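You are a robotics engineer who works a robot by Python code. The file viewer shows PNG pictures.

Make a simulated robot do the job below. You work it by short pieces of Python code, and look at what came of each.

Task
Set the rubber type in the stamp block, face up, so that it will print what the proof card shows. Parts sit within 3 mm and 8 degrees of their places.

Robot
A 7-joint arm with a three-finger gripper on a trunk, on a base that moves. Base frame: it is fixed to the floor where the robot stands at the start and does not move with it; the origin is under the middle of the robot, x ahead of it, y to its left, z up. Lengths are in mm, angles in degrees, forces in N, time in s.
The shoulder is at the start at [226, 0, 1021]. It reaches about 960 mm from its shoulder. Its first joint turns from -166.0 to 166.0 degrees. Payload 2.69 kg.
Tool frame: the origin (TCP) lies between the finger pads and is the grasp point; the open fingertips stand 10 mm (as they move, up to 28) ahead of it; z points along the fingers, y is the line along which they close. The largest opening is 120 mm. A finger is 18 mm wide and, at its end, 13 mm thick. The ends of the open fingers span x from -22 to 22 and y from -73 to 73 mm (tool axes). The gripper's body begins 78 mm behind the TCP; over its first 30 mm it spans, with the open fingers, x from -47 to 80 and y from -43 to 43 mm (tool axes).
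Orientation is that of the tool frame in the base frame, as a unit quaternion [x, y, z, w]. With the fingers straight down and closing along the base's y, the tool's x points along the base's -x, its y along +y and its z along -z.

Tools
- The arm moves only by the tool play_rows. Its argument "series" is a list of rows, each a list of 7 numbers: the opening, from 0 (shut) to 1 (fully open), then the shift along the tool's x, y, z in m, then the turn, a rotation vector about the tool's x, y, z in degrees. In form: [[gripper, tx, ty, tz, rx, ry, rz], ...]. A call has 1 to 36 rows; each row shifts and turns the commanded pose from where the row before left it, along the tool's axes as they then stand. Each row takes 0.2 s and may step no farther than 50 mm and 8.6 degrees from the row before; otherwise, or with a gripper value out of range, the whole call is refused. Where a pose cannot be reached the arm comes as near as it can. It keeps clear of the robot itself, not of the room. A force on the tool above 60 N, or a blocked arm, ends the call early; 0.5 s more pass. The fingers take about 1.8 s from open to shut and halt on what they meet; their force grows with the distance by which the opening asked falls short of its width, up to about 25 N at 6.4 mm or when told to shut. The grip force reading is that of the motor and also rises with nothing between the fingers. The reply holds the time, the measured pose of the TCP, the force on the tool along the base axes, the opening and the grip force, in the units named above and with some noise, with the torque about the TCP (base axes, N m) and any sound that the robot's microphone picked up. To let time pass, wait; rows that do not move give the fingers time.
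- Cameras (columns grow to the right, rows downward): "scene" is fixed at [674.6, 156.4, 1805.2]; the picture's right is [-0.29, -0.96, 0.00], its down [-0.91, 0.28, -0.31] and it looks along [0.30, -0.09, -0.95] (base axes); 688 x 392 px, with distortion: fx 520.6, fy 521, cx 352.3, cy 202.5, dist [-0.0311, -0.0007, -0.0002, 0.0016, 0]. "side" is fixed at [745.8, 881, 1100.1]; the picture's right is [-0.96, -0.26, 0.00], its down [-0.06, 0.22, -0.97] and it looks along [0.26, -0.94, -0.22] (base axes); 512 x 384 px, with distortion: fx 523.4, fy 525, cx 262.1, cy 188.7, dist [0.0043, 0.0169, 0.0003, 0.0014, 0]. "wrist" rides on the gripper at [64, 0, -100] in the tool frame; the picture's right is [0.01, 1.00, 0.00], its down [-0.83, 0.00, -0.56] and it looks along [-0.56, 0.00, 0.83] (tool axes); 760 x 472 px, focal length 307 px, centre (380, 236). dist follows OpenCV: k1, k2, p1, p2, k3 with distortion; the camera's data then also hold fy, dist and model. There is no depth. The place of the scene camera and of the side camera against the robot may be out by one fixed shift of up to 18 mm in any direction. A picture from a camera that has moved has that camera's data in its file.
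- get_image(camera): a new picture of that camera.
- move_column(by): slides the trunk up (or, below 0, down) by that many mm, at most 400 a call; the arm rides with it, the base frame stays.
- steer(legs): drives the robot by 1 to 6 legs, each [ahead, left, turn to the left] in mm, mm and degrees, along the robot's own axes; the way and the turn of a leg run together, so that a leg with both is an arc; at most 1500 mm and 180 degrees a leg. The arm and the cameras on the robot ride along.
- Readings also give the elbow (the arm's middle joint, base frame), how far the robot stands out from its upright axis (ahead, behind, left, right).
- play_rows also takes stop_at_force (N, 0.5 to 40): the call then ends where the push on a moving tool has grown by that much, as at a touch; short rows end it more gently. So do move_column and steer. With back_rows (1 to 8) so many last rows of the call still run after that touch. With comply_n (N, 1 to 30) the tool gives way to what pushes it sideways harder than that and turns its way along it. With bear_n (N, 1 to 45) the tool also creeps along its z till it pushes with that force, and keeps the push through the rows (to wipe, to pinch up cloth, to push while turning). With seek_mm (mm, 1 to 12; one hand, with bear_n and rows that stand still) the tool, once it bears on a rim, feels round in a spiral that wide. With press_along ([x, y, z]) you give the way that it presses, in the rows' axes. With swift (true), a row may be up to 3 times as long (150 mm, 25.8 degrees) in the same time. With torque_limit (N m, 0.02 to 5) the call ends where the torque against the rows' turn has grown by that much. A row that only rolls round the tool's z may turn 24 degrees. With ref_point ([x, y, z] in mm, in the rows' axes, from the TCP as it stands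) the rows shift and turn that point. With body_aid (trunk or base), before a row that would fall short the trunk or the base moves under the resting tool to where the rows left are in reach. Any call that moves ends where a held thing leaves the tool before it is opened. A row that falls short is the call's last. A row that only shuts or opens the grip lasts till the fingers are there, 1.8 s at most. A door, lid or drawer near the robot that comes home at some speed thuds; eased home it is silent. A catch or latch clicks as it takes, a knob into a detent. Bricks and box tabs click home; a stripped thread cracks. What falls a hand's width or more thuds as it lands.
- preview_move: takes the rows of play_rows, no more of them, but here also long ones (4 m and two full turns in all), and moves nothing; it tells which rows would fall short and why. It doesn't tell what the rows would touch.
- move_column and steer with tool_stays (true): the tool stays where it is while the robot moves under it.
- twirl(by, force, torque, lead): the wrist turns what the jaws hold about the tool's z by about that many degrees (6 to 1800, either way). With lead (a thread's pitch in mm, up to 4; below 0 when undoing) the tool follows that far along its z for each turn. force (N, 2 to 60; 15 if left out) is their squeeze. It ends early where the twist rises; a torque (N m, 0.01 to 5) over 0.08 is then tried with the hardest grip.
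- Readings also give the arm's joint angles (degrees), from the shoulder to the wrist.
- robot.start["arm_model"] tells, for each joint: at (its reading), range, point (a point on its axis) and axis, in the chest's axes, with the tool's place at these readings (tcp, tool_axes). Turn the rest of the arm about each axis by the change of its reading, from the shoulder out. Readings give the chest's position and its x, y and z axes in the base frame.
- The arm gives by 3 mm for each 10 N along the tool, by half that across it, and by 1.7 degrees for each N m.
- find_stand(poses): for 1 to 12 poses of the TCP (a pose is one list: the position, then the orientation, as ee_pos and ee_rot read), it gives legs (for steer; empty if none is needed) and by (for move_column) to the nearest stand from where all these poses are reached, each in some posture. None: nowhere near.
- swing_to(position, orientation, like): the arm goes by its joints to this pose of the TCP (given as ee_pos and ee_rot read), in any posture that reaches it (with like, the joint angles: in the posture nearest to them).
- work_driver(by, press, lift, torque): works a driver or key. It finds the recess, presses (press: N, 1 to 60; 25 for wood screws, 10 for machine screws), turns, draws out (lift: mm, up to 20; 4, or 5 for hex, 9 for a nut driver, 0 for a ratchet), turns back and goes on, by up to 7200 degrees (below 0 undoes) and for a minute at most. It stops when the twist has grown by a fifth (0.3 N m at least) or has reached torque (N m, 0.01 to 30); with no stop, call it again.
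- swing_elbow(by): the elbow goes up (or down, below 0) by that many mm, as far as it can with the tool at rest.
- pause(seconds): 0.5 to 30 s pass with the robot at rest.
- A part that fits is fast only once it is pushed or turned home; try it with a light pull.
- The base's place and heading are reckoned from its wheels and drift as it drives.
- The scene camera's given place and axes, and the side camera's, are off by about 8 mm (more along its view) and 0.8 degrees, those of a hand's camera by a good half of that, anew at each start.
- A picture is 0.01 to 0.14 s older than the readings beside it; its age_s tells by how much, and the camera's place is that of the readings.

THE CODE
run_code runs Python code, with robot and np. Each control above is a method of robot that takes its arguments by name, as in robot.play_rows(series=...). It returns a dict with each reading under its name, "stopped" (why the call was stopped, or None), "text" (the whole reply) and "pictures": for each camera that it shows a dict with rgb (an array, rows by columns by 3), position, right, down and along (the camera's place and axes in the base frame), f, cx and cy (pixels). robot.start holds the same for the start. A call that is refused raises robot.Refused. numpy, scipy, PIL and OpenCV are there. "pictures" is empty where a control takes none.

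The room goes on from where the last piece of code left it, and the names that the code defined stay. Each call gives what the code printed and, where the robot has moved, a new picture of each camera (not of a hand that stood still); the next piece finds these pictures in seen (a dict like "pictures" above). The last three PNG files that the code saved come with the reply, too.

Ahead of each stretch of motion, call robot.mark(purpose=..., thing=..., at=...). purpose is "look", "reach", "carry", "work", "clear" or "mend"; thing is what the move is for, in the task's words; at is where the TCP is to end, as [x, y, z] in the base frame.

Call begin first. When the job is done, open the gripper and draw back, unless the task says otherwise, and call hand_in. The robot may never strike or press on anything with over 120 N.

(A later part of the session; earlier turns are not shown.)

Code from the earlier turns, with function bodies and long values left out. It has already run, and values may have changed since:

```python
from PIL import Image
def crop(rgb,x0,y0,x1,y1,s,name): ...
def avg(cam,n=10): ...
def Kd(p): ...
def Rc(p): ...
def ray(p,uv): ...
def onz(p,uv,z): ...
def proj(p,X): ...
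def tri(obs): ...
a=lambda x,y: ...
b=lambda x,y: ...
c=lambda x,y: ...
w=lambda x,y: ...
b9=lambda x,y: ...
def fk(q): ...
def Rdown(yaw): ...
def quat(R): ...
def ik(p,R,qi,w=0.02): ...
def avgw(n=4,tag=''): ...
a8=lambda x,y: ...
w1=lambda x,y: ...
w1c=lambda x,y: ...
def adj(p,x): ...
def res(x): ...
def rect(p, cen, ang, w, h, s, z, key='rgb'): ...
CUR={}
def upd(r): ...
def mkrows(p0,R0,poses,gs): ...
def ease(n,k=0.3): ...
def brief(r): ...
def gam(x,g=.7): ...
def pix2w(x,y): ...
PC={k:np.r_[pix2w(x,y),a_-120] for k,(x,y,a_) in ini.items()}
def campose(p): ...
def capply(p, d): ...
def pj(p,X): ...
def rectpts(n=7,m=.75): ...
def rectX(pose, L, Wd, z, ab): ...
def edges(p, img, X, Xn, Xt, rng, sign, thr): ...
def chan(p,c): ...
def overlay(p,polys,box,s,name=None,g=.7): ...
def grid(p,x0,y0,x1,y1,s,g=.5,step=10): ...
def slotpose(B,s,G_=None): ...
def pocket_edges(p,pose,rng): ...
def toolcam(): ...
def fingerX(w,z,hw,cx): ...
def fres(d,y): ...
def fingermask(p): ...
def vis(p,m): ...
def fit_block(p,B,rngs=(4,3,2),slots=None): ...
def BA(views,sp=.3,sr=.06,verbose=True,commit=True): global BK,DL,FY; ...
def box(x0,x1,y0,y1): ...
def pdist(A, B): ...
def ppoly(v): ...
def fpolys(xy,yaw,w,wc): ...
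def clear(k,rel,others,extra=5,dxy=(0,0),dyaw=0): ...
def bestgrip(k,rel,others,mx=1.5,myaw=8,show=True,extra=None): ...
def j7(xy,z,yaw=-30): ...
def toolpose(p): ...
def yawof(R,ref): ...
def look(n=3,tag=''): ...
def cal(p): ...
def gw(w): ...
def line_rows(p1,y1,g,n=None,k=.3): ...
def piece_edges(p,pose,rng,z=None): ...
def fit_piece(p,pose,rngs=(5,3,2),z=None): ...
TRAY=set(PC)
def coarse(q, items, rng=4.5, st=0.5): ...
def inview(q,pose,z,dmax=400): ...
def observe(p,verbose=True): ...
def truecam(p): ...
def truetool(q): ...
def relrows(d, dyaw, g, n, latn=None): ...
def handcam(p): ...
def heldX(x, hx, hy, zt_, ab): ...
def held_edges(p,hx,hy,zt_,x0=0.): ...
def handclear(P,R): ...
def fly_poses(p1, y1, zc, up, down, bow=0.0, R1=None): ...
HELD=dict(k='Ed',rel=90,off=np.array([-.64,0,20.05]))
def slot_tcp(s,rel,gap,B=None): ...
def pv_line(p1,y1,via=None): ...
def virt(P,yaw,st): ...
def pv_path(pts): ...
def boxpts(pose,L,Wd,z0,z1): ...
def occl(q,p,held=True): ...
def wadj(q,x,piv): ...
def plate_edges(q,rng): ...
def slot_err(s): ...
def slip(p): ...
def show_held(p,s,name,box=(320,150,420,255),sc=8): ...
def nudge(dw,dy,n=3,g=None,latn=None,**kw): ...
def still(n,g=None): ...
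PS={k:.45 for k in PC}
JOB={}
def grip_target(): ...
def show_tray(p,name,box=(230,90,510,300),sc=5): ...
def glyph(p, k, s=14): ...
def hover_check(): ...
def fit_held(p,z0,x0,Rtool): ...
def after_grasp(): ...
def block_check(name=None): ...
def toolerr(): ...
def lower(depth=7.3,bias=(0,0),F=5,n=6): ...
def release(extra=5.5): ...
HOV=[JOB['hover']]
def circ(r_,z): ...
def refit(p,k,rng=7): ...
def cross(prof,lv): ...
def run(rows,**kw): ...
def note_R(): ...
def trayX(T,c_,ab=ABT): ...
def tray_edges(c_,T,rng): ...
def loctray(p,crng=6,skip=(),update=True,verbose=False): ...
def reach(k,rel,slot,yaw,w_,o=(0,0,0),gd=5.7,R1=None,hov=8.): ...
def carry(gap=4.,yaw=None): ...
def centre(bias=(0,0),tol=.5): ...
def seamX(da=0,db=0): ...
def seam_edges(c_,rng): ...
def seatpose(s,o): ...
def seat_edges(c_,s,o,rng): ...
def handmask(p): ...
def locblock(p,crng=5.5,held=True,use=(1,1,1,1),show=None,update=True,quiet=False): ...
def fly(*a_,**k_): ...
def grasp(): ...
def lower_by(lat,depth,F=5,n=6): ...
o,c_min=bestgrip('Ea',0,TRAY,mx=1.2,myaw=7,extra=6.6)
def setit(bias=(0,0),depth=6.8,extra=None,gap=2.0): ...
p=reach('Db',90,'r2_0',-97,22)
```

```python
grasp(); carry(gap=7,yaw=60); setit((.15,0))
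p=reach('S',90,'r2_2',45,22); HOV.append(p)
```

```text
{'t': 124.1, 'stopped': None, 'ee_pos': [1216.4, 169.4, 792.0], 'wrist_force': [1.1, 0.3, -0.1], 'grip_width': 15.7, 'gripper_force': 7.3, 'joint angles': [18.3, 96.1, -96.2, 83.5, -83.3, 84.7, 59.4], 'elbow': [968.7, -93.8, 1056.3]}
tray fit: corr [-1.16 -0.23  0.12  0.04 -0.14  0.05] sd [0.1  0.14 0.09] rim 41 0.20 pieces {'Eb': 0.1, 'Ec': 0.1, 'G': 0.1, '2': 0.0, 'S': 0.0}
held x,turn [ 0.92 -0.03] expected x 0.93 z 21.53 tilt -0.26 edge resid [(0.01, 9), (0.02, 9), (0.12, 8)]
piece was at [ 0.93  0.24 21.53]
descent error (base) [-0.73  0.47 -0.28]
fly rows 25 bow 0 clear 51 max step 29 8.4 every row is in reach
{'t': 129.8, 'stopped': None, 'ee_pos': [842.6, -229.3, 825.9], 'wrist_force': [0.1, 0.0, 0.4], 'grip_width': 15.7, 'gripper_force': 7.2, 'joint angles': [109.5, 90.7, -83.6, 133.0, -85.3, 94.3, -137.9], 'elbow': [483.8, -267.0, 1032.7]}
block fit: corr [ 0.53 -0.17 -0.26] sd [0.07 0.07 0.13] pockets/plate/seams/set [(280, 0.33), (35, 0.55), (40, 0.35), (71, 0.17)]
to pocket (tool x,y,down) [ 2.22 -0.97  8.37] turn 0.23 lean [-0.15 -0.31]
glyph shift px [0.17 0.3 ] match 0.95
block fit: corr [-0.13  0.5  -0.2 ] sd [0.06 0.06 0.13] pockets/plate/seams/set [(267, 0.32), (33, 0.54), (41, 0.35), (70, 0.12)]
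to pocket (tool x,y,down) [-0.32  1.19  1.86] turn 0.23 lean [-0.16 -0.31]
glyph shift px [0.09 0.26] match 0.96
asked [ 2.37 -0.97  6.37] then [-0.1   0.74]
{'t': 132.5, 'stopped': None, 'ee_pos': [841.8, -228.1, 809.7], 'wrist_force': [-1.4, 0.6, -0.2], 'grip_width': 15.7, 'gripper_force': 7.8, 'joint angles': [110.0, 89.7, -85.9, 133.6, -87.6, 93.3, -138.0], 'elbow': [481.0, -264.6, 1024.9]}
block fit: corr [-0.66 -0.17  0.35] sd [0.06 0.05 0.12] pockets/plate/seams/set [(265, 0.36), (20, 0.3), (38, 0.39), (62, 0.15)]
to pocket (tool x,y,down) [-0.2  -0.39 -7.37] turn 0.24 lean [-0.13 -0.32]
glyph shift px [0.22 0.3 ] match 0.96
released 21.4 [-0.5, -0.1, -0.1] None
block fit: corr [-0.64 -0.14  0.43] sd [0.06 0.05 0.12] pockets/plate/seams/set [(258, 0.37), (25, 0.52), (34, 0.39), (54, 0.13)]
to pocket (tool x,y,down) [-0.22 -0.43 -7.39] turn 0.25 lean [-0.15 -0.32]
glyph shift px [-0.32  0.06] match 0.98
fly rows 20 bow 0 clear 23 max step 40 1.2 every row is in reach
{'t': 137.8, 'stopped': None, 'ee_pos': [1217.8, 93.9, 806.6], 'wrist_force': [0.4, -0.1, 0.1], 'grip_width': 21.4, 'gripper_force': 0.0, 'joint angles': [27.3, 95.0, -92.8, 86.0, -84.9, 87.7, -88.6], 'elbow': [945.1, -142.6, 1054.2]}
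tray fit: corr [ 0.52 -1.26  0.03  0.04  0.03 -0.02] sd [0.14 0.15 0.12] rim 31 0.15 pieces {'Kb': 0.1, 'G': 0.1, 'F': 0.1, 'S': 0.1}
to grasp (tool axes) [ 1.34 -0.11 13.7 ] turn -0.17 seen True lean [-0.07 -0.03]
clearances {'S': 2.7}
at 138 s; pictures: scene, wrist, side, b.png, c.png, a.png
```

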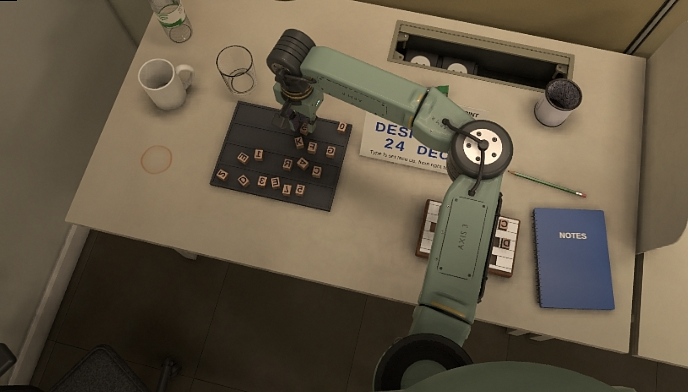

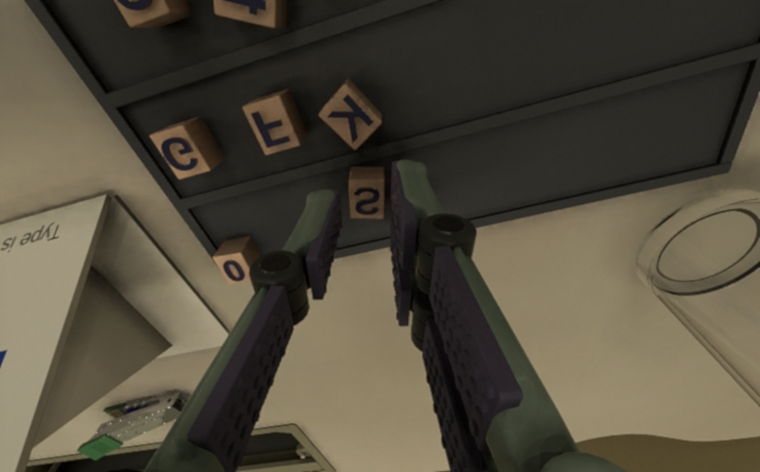

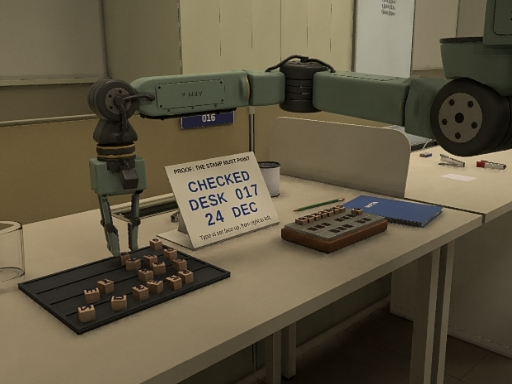

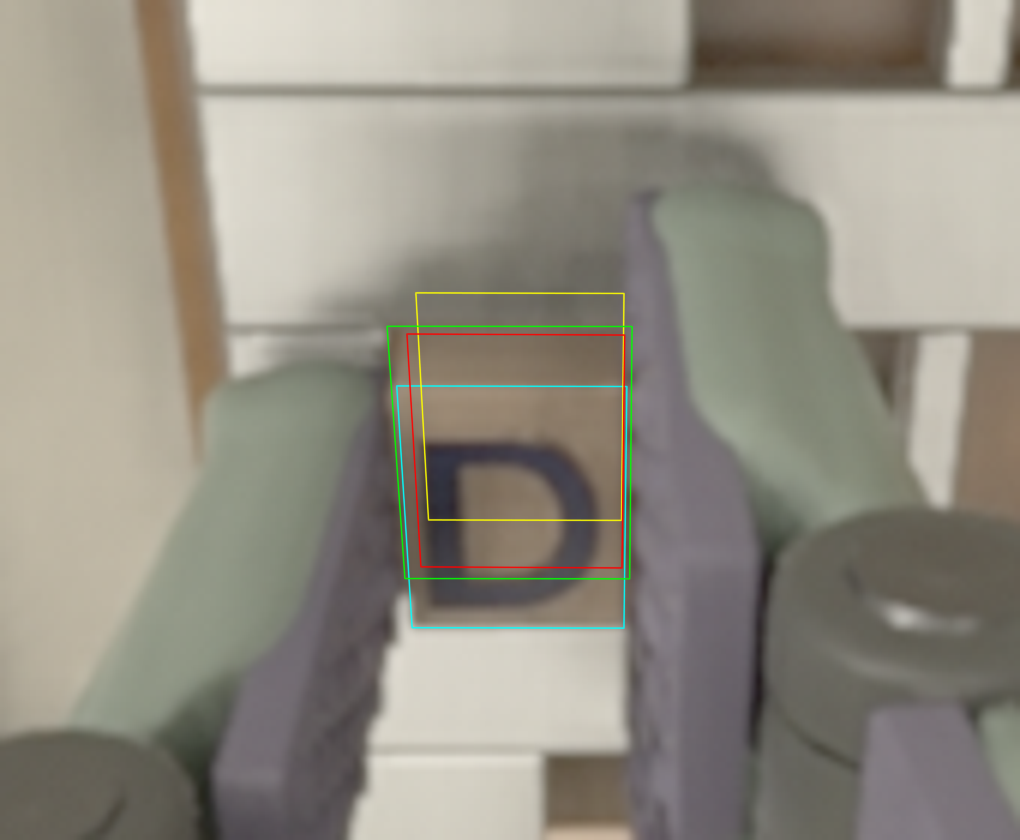

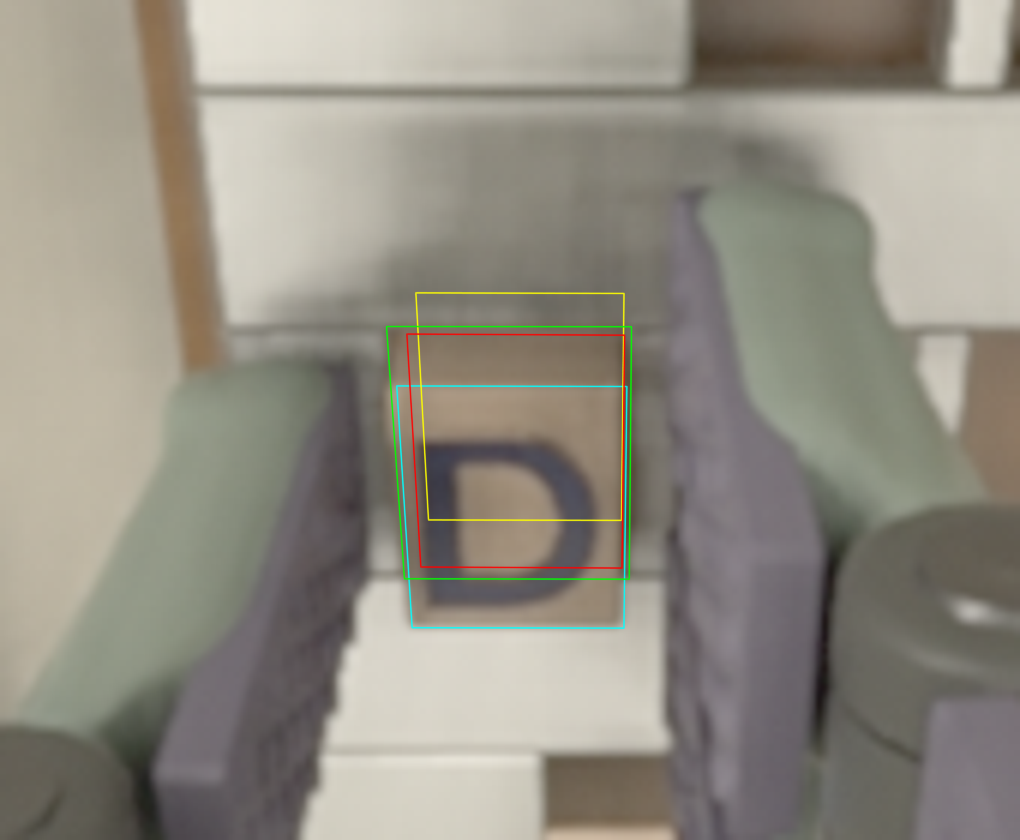

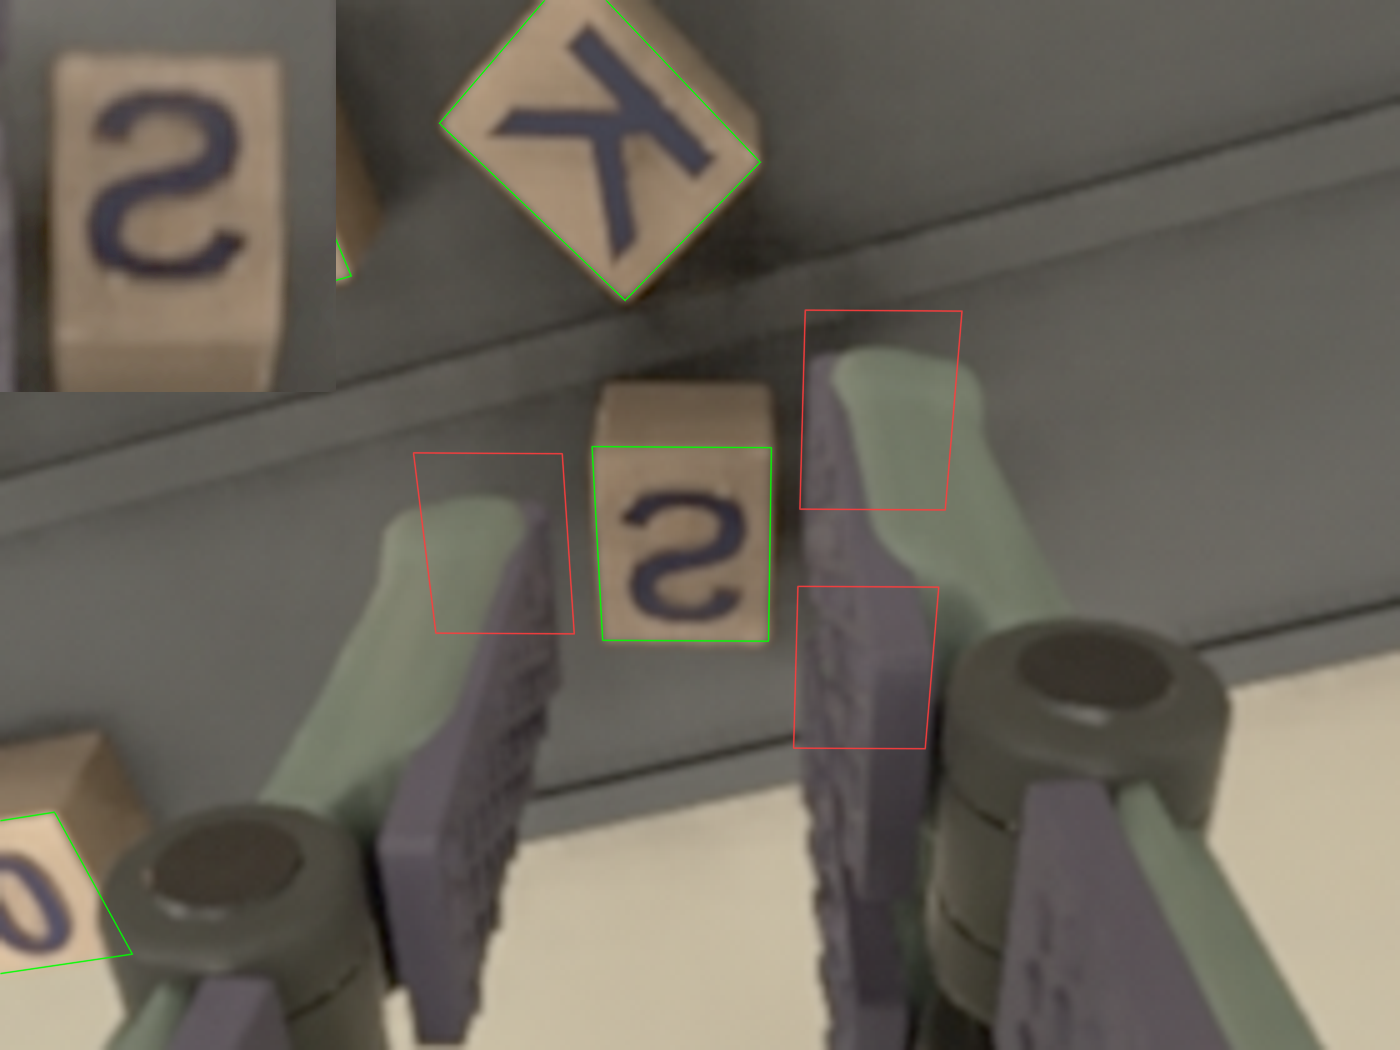

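```python
grasp(); carry(gap=7,yaw=60); setit((.15,0))
o,c_min=bestgrip('Eb',0,TRAY,mx=1.,myaw=6,extra=6.5)
p=reach('Eb',0,'r2_1',42,26,o=o[:3],gd=5.2); HOV.append(p)
```

```text
{'t': 139.8, 'stopped': None, 'ee_pos': [1215.3, 93.6, 793.8], 'wrist_force': [0.0, 0.6, 0.5], 'grip_width': 15.8, 'gripper_force': 5.0, 'joint angles': [27.4, 94.0, -93.7, 86.3, -85.8, 86.6, -88.3], 'elbow': [944.0, -142.7, 1049.7]}
tray fit: corr [ 0.64 -1.55 -0.87  0.04  0.04  0.05] sd [0.13 0.17 0.15] rim 27 0.17 pieces {'Kb': 0.0, 'G': 0.1, 'F': 0.0}
held x,turn [ 0.69 -0.34] expected x 0.67 z 21.99 tilt 0.05 edge resid [(-0.23, 9), (-0.28, 9), (0.07, 9)]
piece was at [ 0.67  0.51 21.99]
descent error (base) [ 0.38 -0.75  0.19]
fly rows 18 bow 0 clear 24 max step 41 1.4 every row is in reach
{'t': 144.1, 'stopped': None, 'ee_pos': [862.9, -191.6, 824.9], 'wrist_force': [-0.2, 0.3, -0.9], 'grip_width': 15.8, 'gripper_force': 5.4, 'joint angles': [104.7, 91.2, -83.7, 135.9, -84.5, 93.7, -130.3], 'elbow': [513.6, -279.7, 1033.8]}
block fit: corr [-0.17  0.66  0.73] sd [0.07 0.08 0.07] pockets/plate/seams/set [(244, 0.27), (44, 0.41), (41, 0.45), (44, 0.14)]
to pocket (tool x,y,down) [ 0.17 -0.61  6.31] turn 0.07 lean [-0.24 -0.04]
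glyph shift px [0.  0.1] match 0.94
block fit: corr [ 0.95 -0.38  0.43] sd [0.06 0.07 0.07] pockets/plate/seams/set [(234, 0.29), (39, 0.38), (41, 0.39), (40, 0.15)]
to pocket (tool x,y,down) [-1.43 -0.36  2.1 ] turn 0.06 lean [-0.3   0.06]
glyph shift px [0.   0.09] match 0.94
asked [ 0.32 -0.61  4.31] then [-0.79 -0.22]
{'t': 146.6, 'stopped': None, 'ee_pos': [862.1, -192.2, 812.9], 'wrist_force': [-0.3, -0.4, -0.2], 'grip_width': 15.8, 'gripper_force': 4.7, 'joint angles': [104.7, 90.4, -84.8, 136.0, -85.9, 93.6, -130.3], 'elbow': [509.1, -276.6, 1024.7]}
block fit: corr [-0.6  -0.61 -0.37] sd [0.05 0.06 0.08] pockets/plate/seams/set [(234, 0.31), (31, 0.62), (38, 0.45), (43, 0.19)]
to pocket (tool x,y,down) [ 0.61 -0.23 -6.26] turn 0.07 lean [-0.31 -0.01]
glyph shift px [0.01 0.01] match 0.95
released 22.1 [-0.9, -0.2, -0.3] None
block fit: corr [-0.66 -0.61 -0.37] sd [0.05 0.06 0.08] pockets/plate/seams/set [(228, 0.32), (30, 0.67), (36, 0.44), (36, 0.12)]
to pocket (tool x,y,down) [ 0.64 -0.28 -6.26] turn 0.05 lean [-0.3 -0. ]
glyph shift px [ 0.25 -2.75] match 0.94
Eb 0 [ 0.02 -0.   -0.07  4.  ] {'1': 3.0, 'own': 3.2}
fly rows 21 bow 0 clear 96 max step 41 1.4 every row is in reach
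{'t': 152.1, 'stopped': None, 'ee_pos': [1184.0, 245.0, 807.6], 'wrist_force': [0.4, -1.0, 1.1], 'grip_width': 26.7, 'gripper_force': 0.2, 'joint angles': [12.1, 97.4, -94.4, 86.7, -82.5, 86.2, -69.2], 'elbow': [980.0, -57.0, 1064.8]}
tray fit: corr [ 0.14 -0.06  0.04  0.06  0.01 -0.08] sd [0.11 0.12 0.16] rim 38 0.11 pieces {'5': 0.1, 'Dc': 0.2, 'Cc': 0.1, 'Eb': 0.2, '7': 0.1, 'Ec': 0.2, 'R': 0.0, '4': 0.0, '3': 0.1, '2': 0.3}
to grasp (tool axes) [-2.07 -0.39 13.94] turn -0.40 seen True lean [-0.03 -0.15]
clearances {'Eb': 3.3, '1': 3.2}
at 152 s; pictures: scene, wrist, side, b.png, c.png, a.png
```

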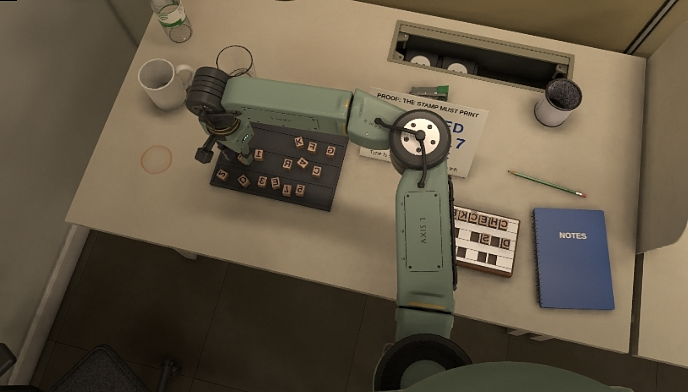

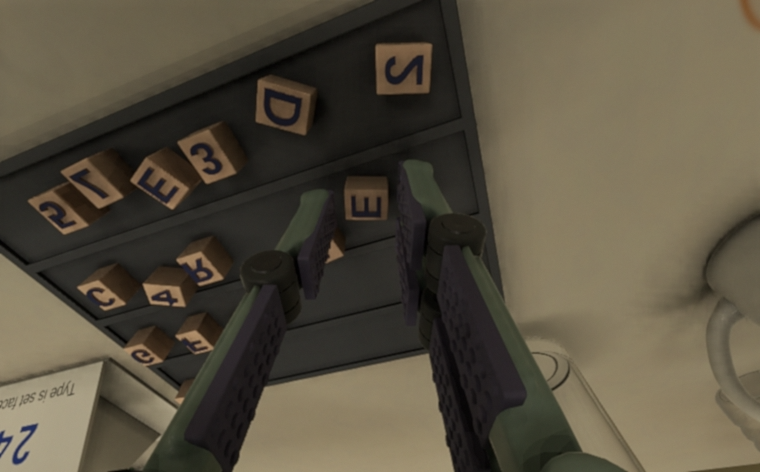

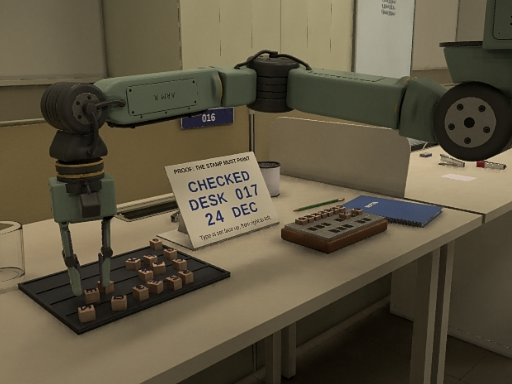

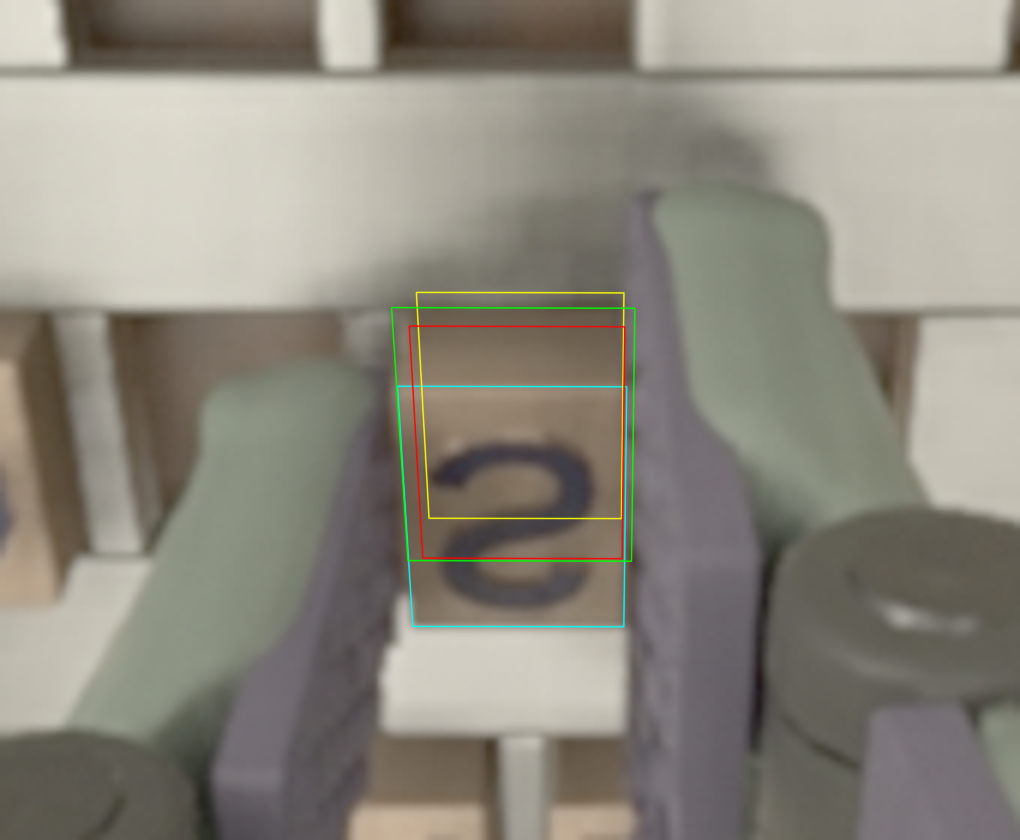

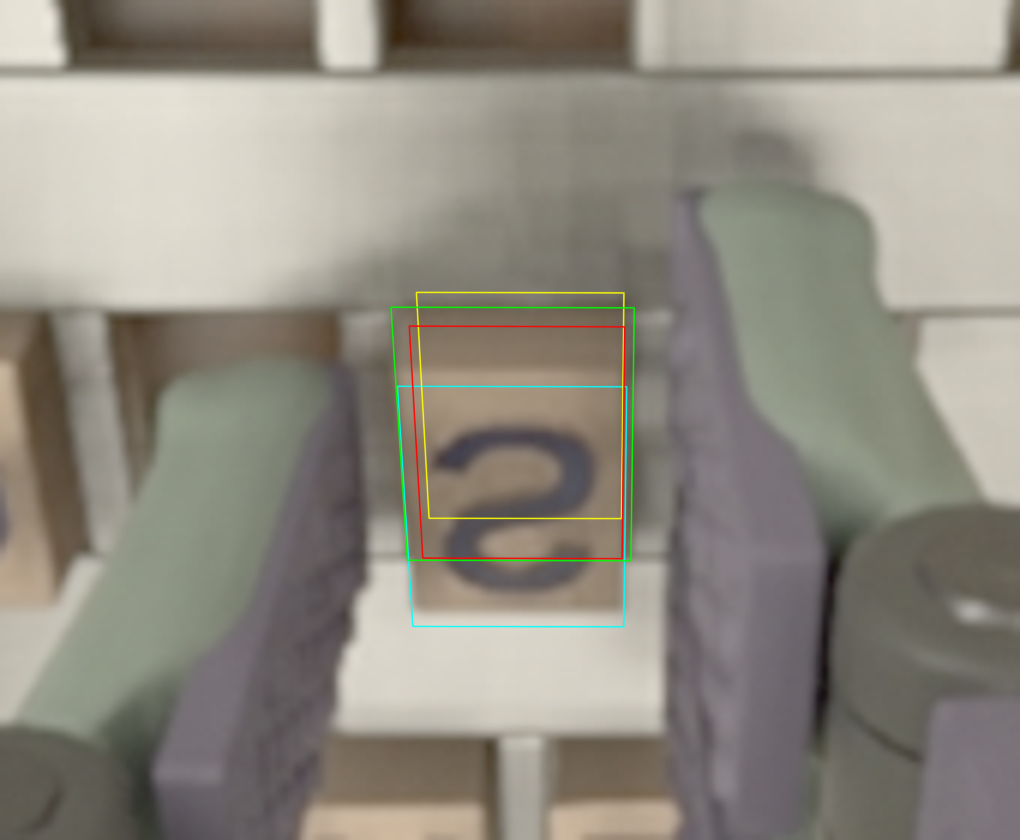

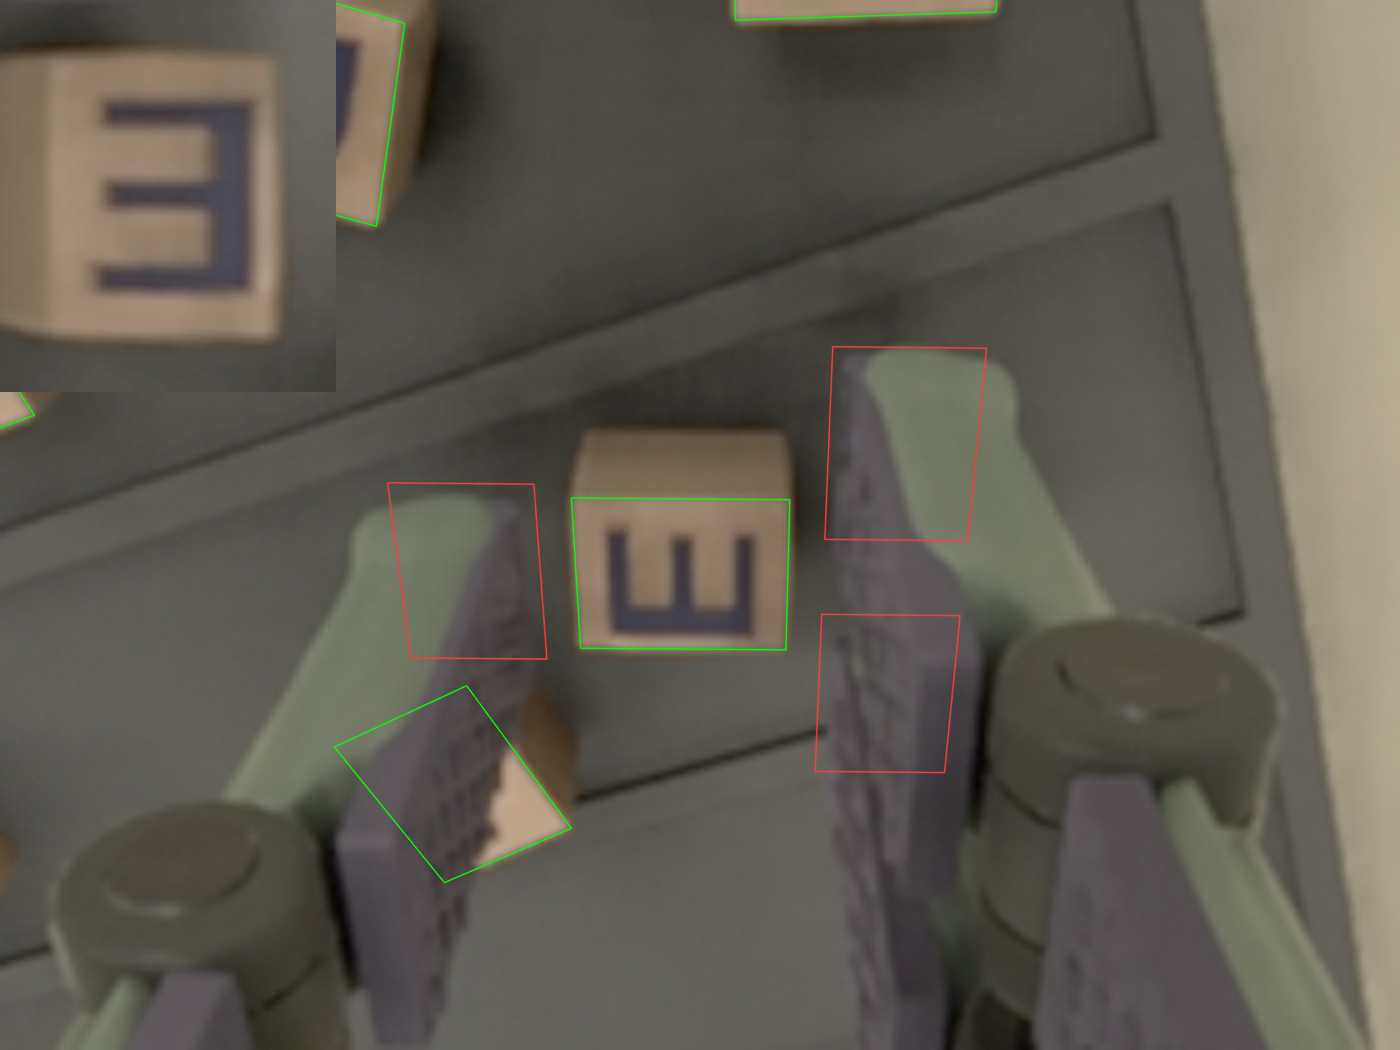

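```python
grasp(); carry(gap=10,yaw=-30); setit((0,.15),extra=3.8)
print(JOB['rel_view']['seat'])
for yw in(0,90): print(yw,bestgrip('Kb',180 if yw==0 else 270,TRAY,mx=1.,myaw=6,extra=6.5))
```

```text
{'t': 154.1, 'stopped': None, 'ee_pos': [1185.2, 241.6, 792.6], 'wrist_force': [-0.5, -0.2, 0.2], 'grip_width': 19.8, 'gripper_force': 4.7, 'joint angles': [12.3, 96.4, -95.4, 86.7, -83.4, 85.2, -69.0], 'elbow': [982.6, -55.0, 1056.3]}
tray fit: corr [ 1.08 -1.6  -0.37 -0.08  0.06  0.03] sd [0.09 0.1  0.14] rim 37 0.12 pieces {'Dc': 0.0, 'Cc': 0.0, '7': 0.1, 'Ec': 0.1, 'R': 0.0, '4': 0.0, '3': 0.0, '2': 0.0}
held x,turn [ 0.69 -2.46] expected x 0.71 z 21.60 tilt 0.06 edge resid [(0.41, 9), (0.2, 9), (-0.35, 9)]
piece was at [ 0.71  0.51 21.6 ]
descent error (base) [ 0.36 -0.79 -0.7 ]
fly rows 22 bow 0 clear 87 max step 40 5.0 every row is in reach
{'t': 159.2, 'stopped': None, 'ee_pos': [851.8, -212.2, 827.4], 'wrist_force': [0.0, -0.2, 0.0], 'grip_width': 19.8, 'gripper_force': 4.8, 'joint angles': [108.2, 97.7, -85.8, 134.3, -81.6, 87.6, -45.4], 'elbow': [493.8, -265.0, 1073.5]}
block fit: corr [-1.23  0.12  0.56] sd [0.12 0.11 0.12] pockets/plate/seams/set [(106, 0.32), (25, 0.18), (17, 0.3), (55, 0.14)]
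to pocket (tool x,y,down) [ 1.63 -2.15  9.8 ] turn 0.15 lean [ 0.18 -0.  ]
glyph shift px [ 0.03 -0.25] match 0.99
block fit: corr [-1.91 -1.29 -0.34] sd [0.11 0.1  0.11] pockets/plate/seams/set [(101, 0.35), (25, 0.21), (15, 0.33), (50, 0.2)]
to pocket (tool x,y,down) [-1.41 -0.12  2.48] turn 0.17 lean [ 0.16 -0.02]
glyph shift px [ 0.02 -0.27] match 0.98
asked [ 1.63 -2.    7.8 ] then [-0.87  0.02]
{'t': 161.9, 'stopped': None, 'ee_pos': [850.8, -210.5, 810.9], 'wrist_force': [-0.9, -0.6, -0.1], 'grip_width': 19.8, 'gripper_force': 7.0, 'joint angles': [108.1, 96.8, -88.3, 135.0, -84.2, 86.4, -44.7], 'elbow': [496.5, -267.6, 1064.6]}
block fit: corr [-0.77 -0.81 -0.07] sd [0.09 0.08 0.1 ] pockets/plate/seams/set [(101, 0.45), (24, 0.19), (14, 0.41), (53, 0.13)]
to pocket (tool x,y,down) [-0.04 -0.33 -7.21] turn 0.16 lean [ 0.16 -0.  ]
glyph shift px [0.04 0.11] match 0.97
released 24.9 [-0.3, 0.4, -0.5] None
block fit: corr [-0.7  -0.66 -0.1 ] sd [0.1  0.08 0.11] pockets/plate/seams/set [(99, 0.42), (23, 0.17), (14, 0.36), (60, 0.19)]
to pocket (tool x,y,down) [-0.25 -0.41 -7.24] turn 0.15 lean [ 0.14 -0.03]
glyph shift px [ 0.1  -0.46] match 0.97
{'r1_2': array([-0.06,  0.2 ,  0.63]), 'r1_1': array([ 0.  , -0.21,  0.17]), 'r1_3': array([0.33, 0.02, 0.08]), 'r2_0': array([-0.68,  0.02,  0.02]), 'r2_2': array([-0.21,  0.32,  0.06])}
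Kb 180 [0. 0. 0. 4.] {'F': 3.6, 'own': 3.3}
0 (array([0., 0., 0., 4.]), np.float64(3.2500000000000537))
Kb 270 [-1. -0.  6.  4.] {'F': 1.6, 'own': 2.2}
90 (array([-1., -0.,  6.,  4.]), np.float64(1.5635474225437995))
at 163 s; pictures: scene, wrist, side, a.png, b.png, c.png
```

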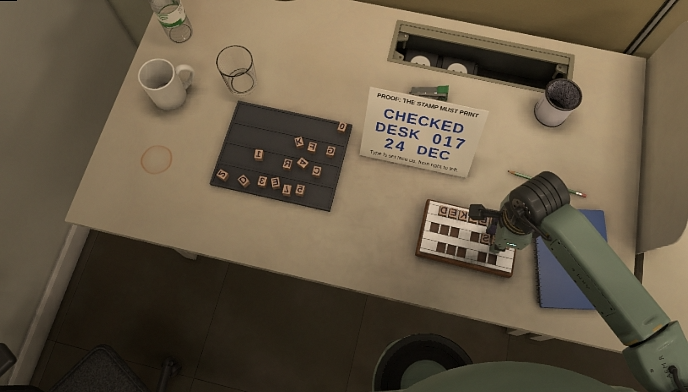

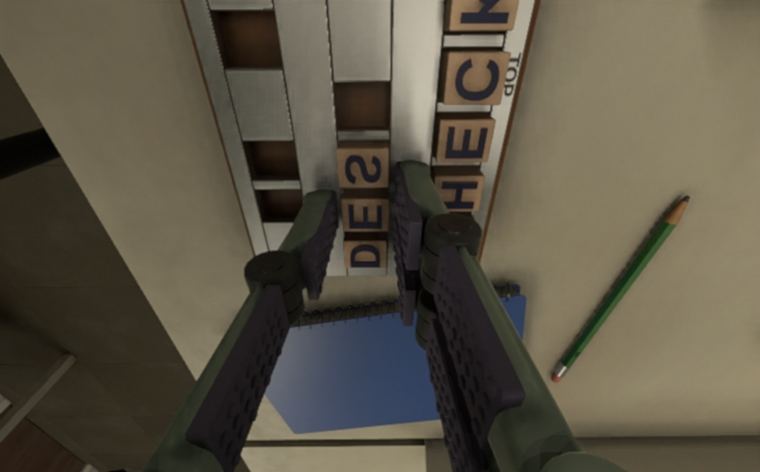

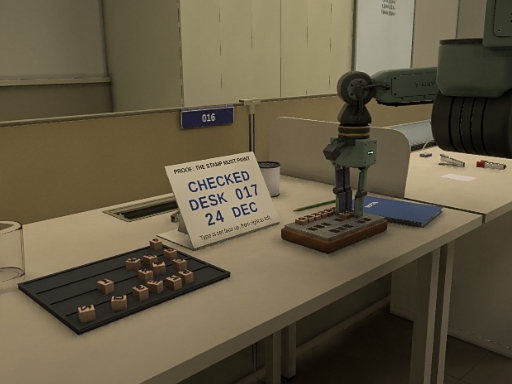

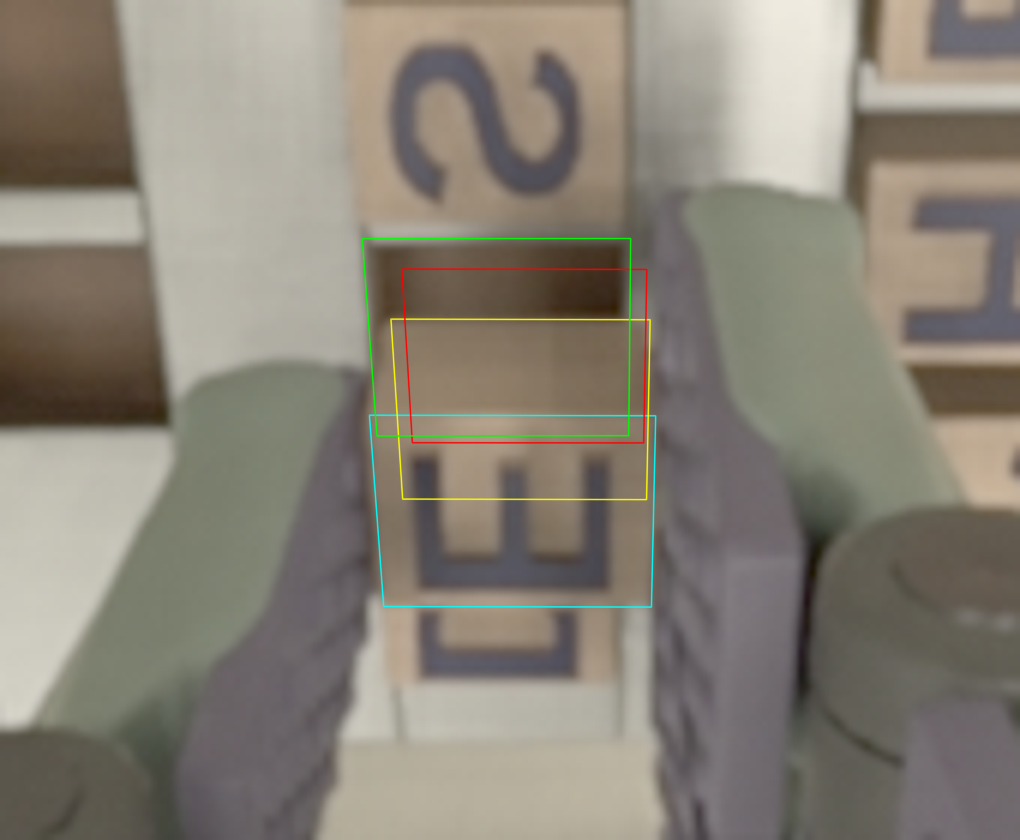

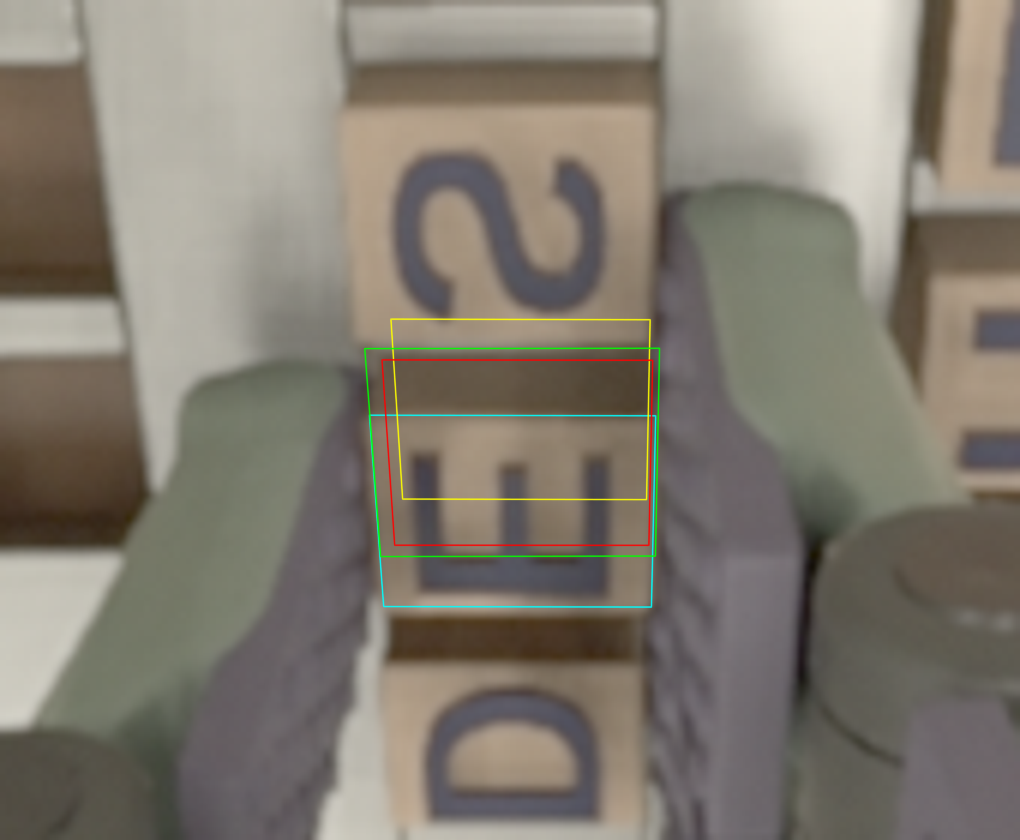

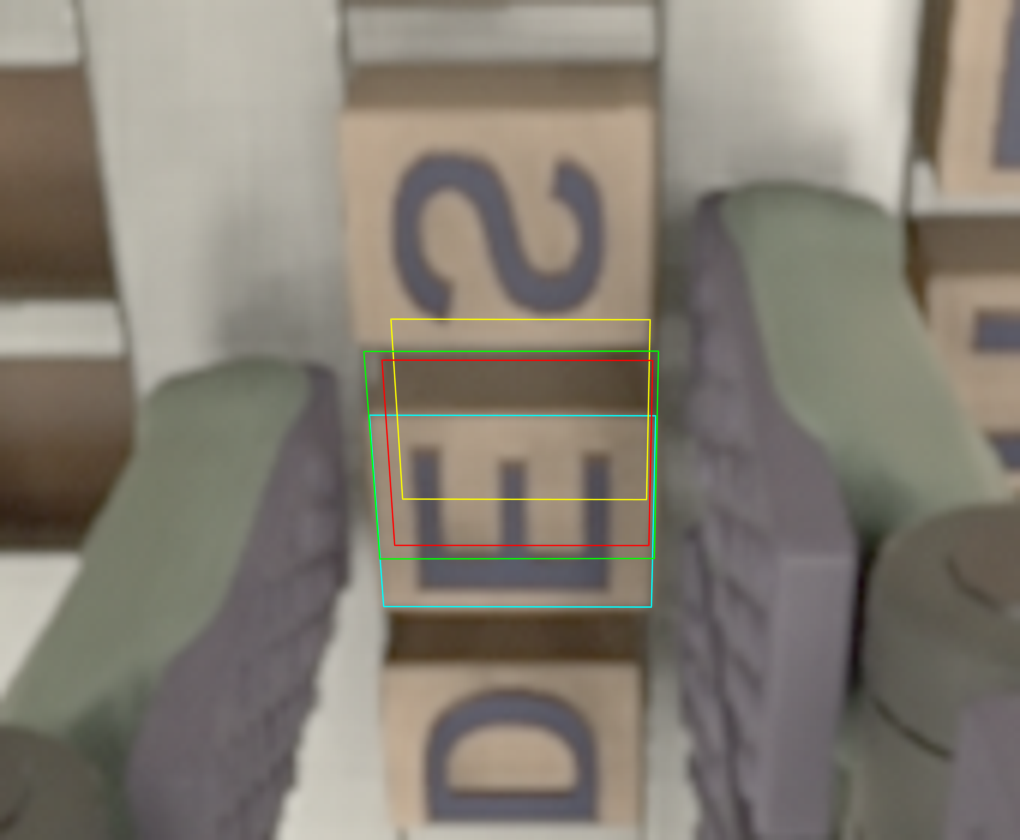

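```python
p=reach('Kb',180,'r2_3',0,26,gd=5.2); HOV.append(p)
```

```text
fly rows 19 bow 0 clear 39 max step 40 2.6 every row is in reach
{'t': 167.0, 'stopped': None, 'ee_pos': [1187.8, 115.7, 805.5], 'wrist_force': [0.8, 0.6, -0.3], 'grip_width': 26.9, 'gripper_force': 0.0, 'joint angles': [28.1, 98.0, -94.8, 92.7, -82.0, 84.9, -38.2], 'elbow': [938.4, -144.4, 1069.0]}
tray fit: corr [-0.47 -1.25 -0.1   0.13  0.06 -0.03] sd [0.13 0.17 0.15] rim 32 0.12 pieces {'5': 0.1, 'Cc': 0.0, '7': 0.1, 'R': 0.1, '4': 0.0, 'Kb': 0.1, '0': 0.1}
to grasp (tool axes) [ 0.15 -1.22 13.23] turn 0.01 seen True lean [-0.19  0.32]
clearances {'Kb': 3.4, 'F': 3.6}
at 167 s; pictures: scene, wrist, side, a.png
```

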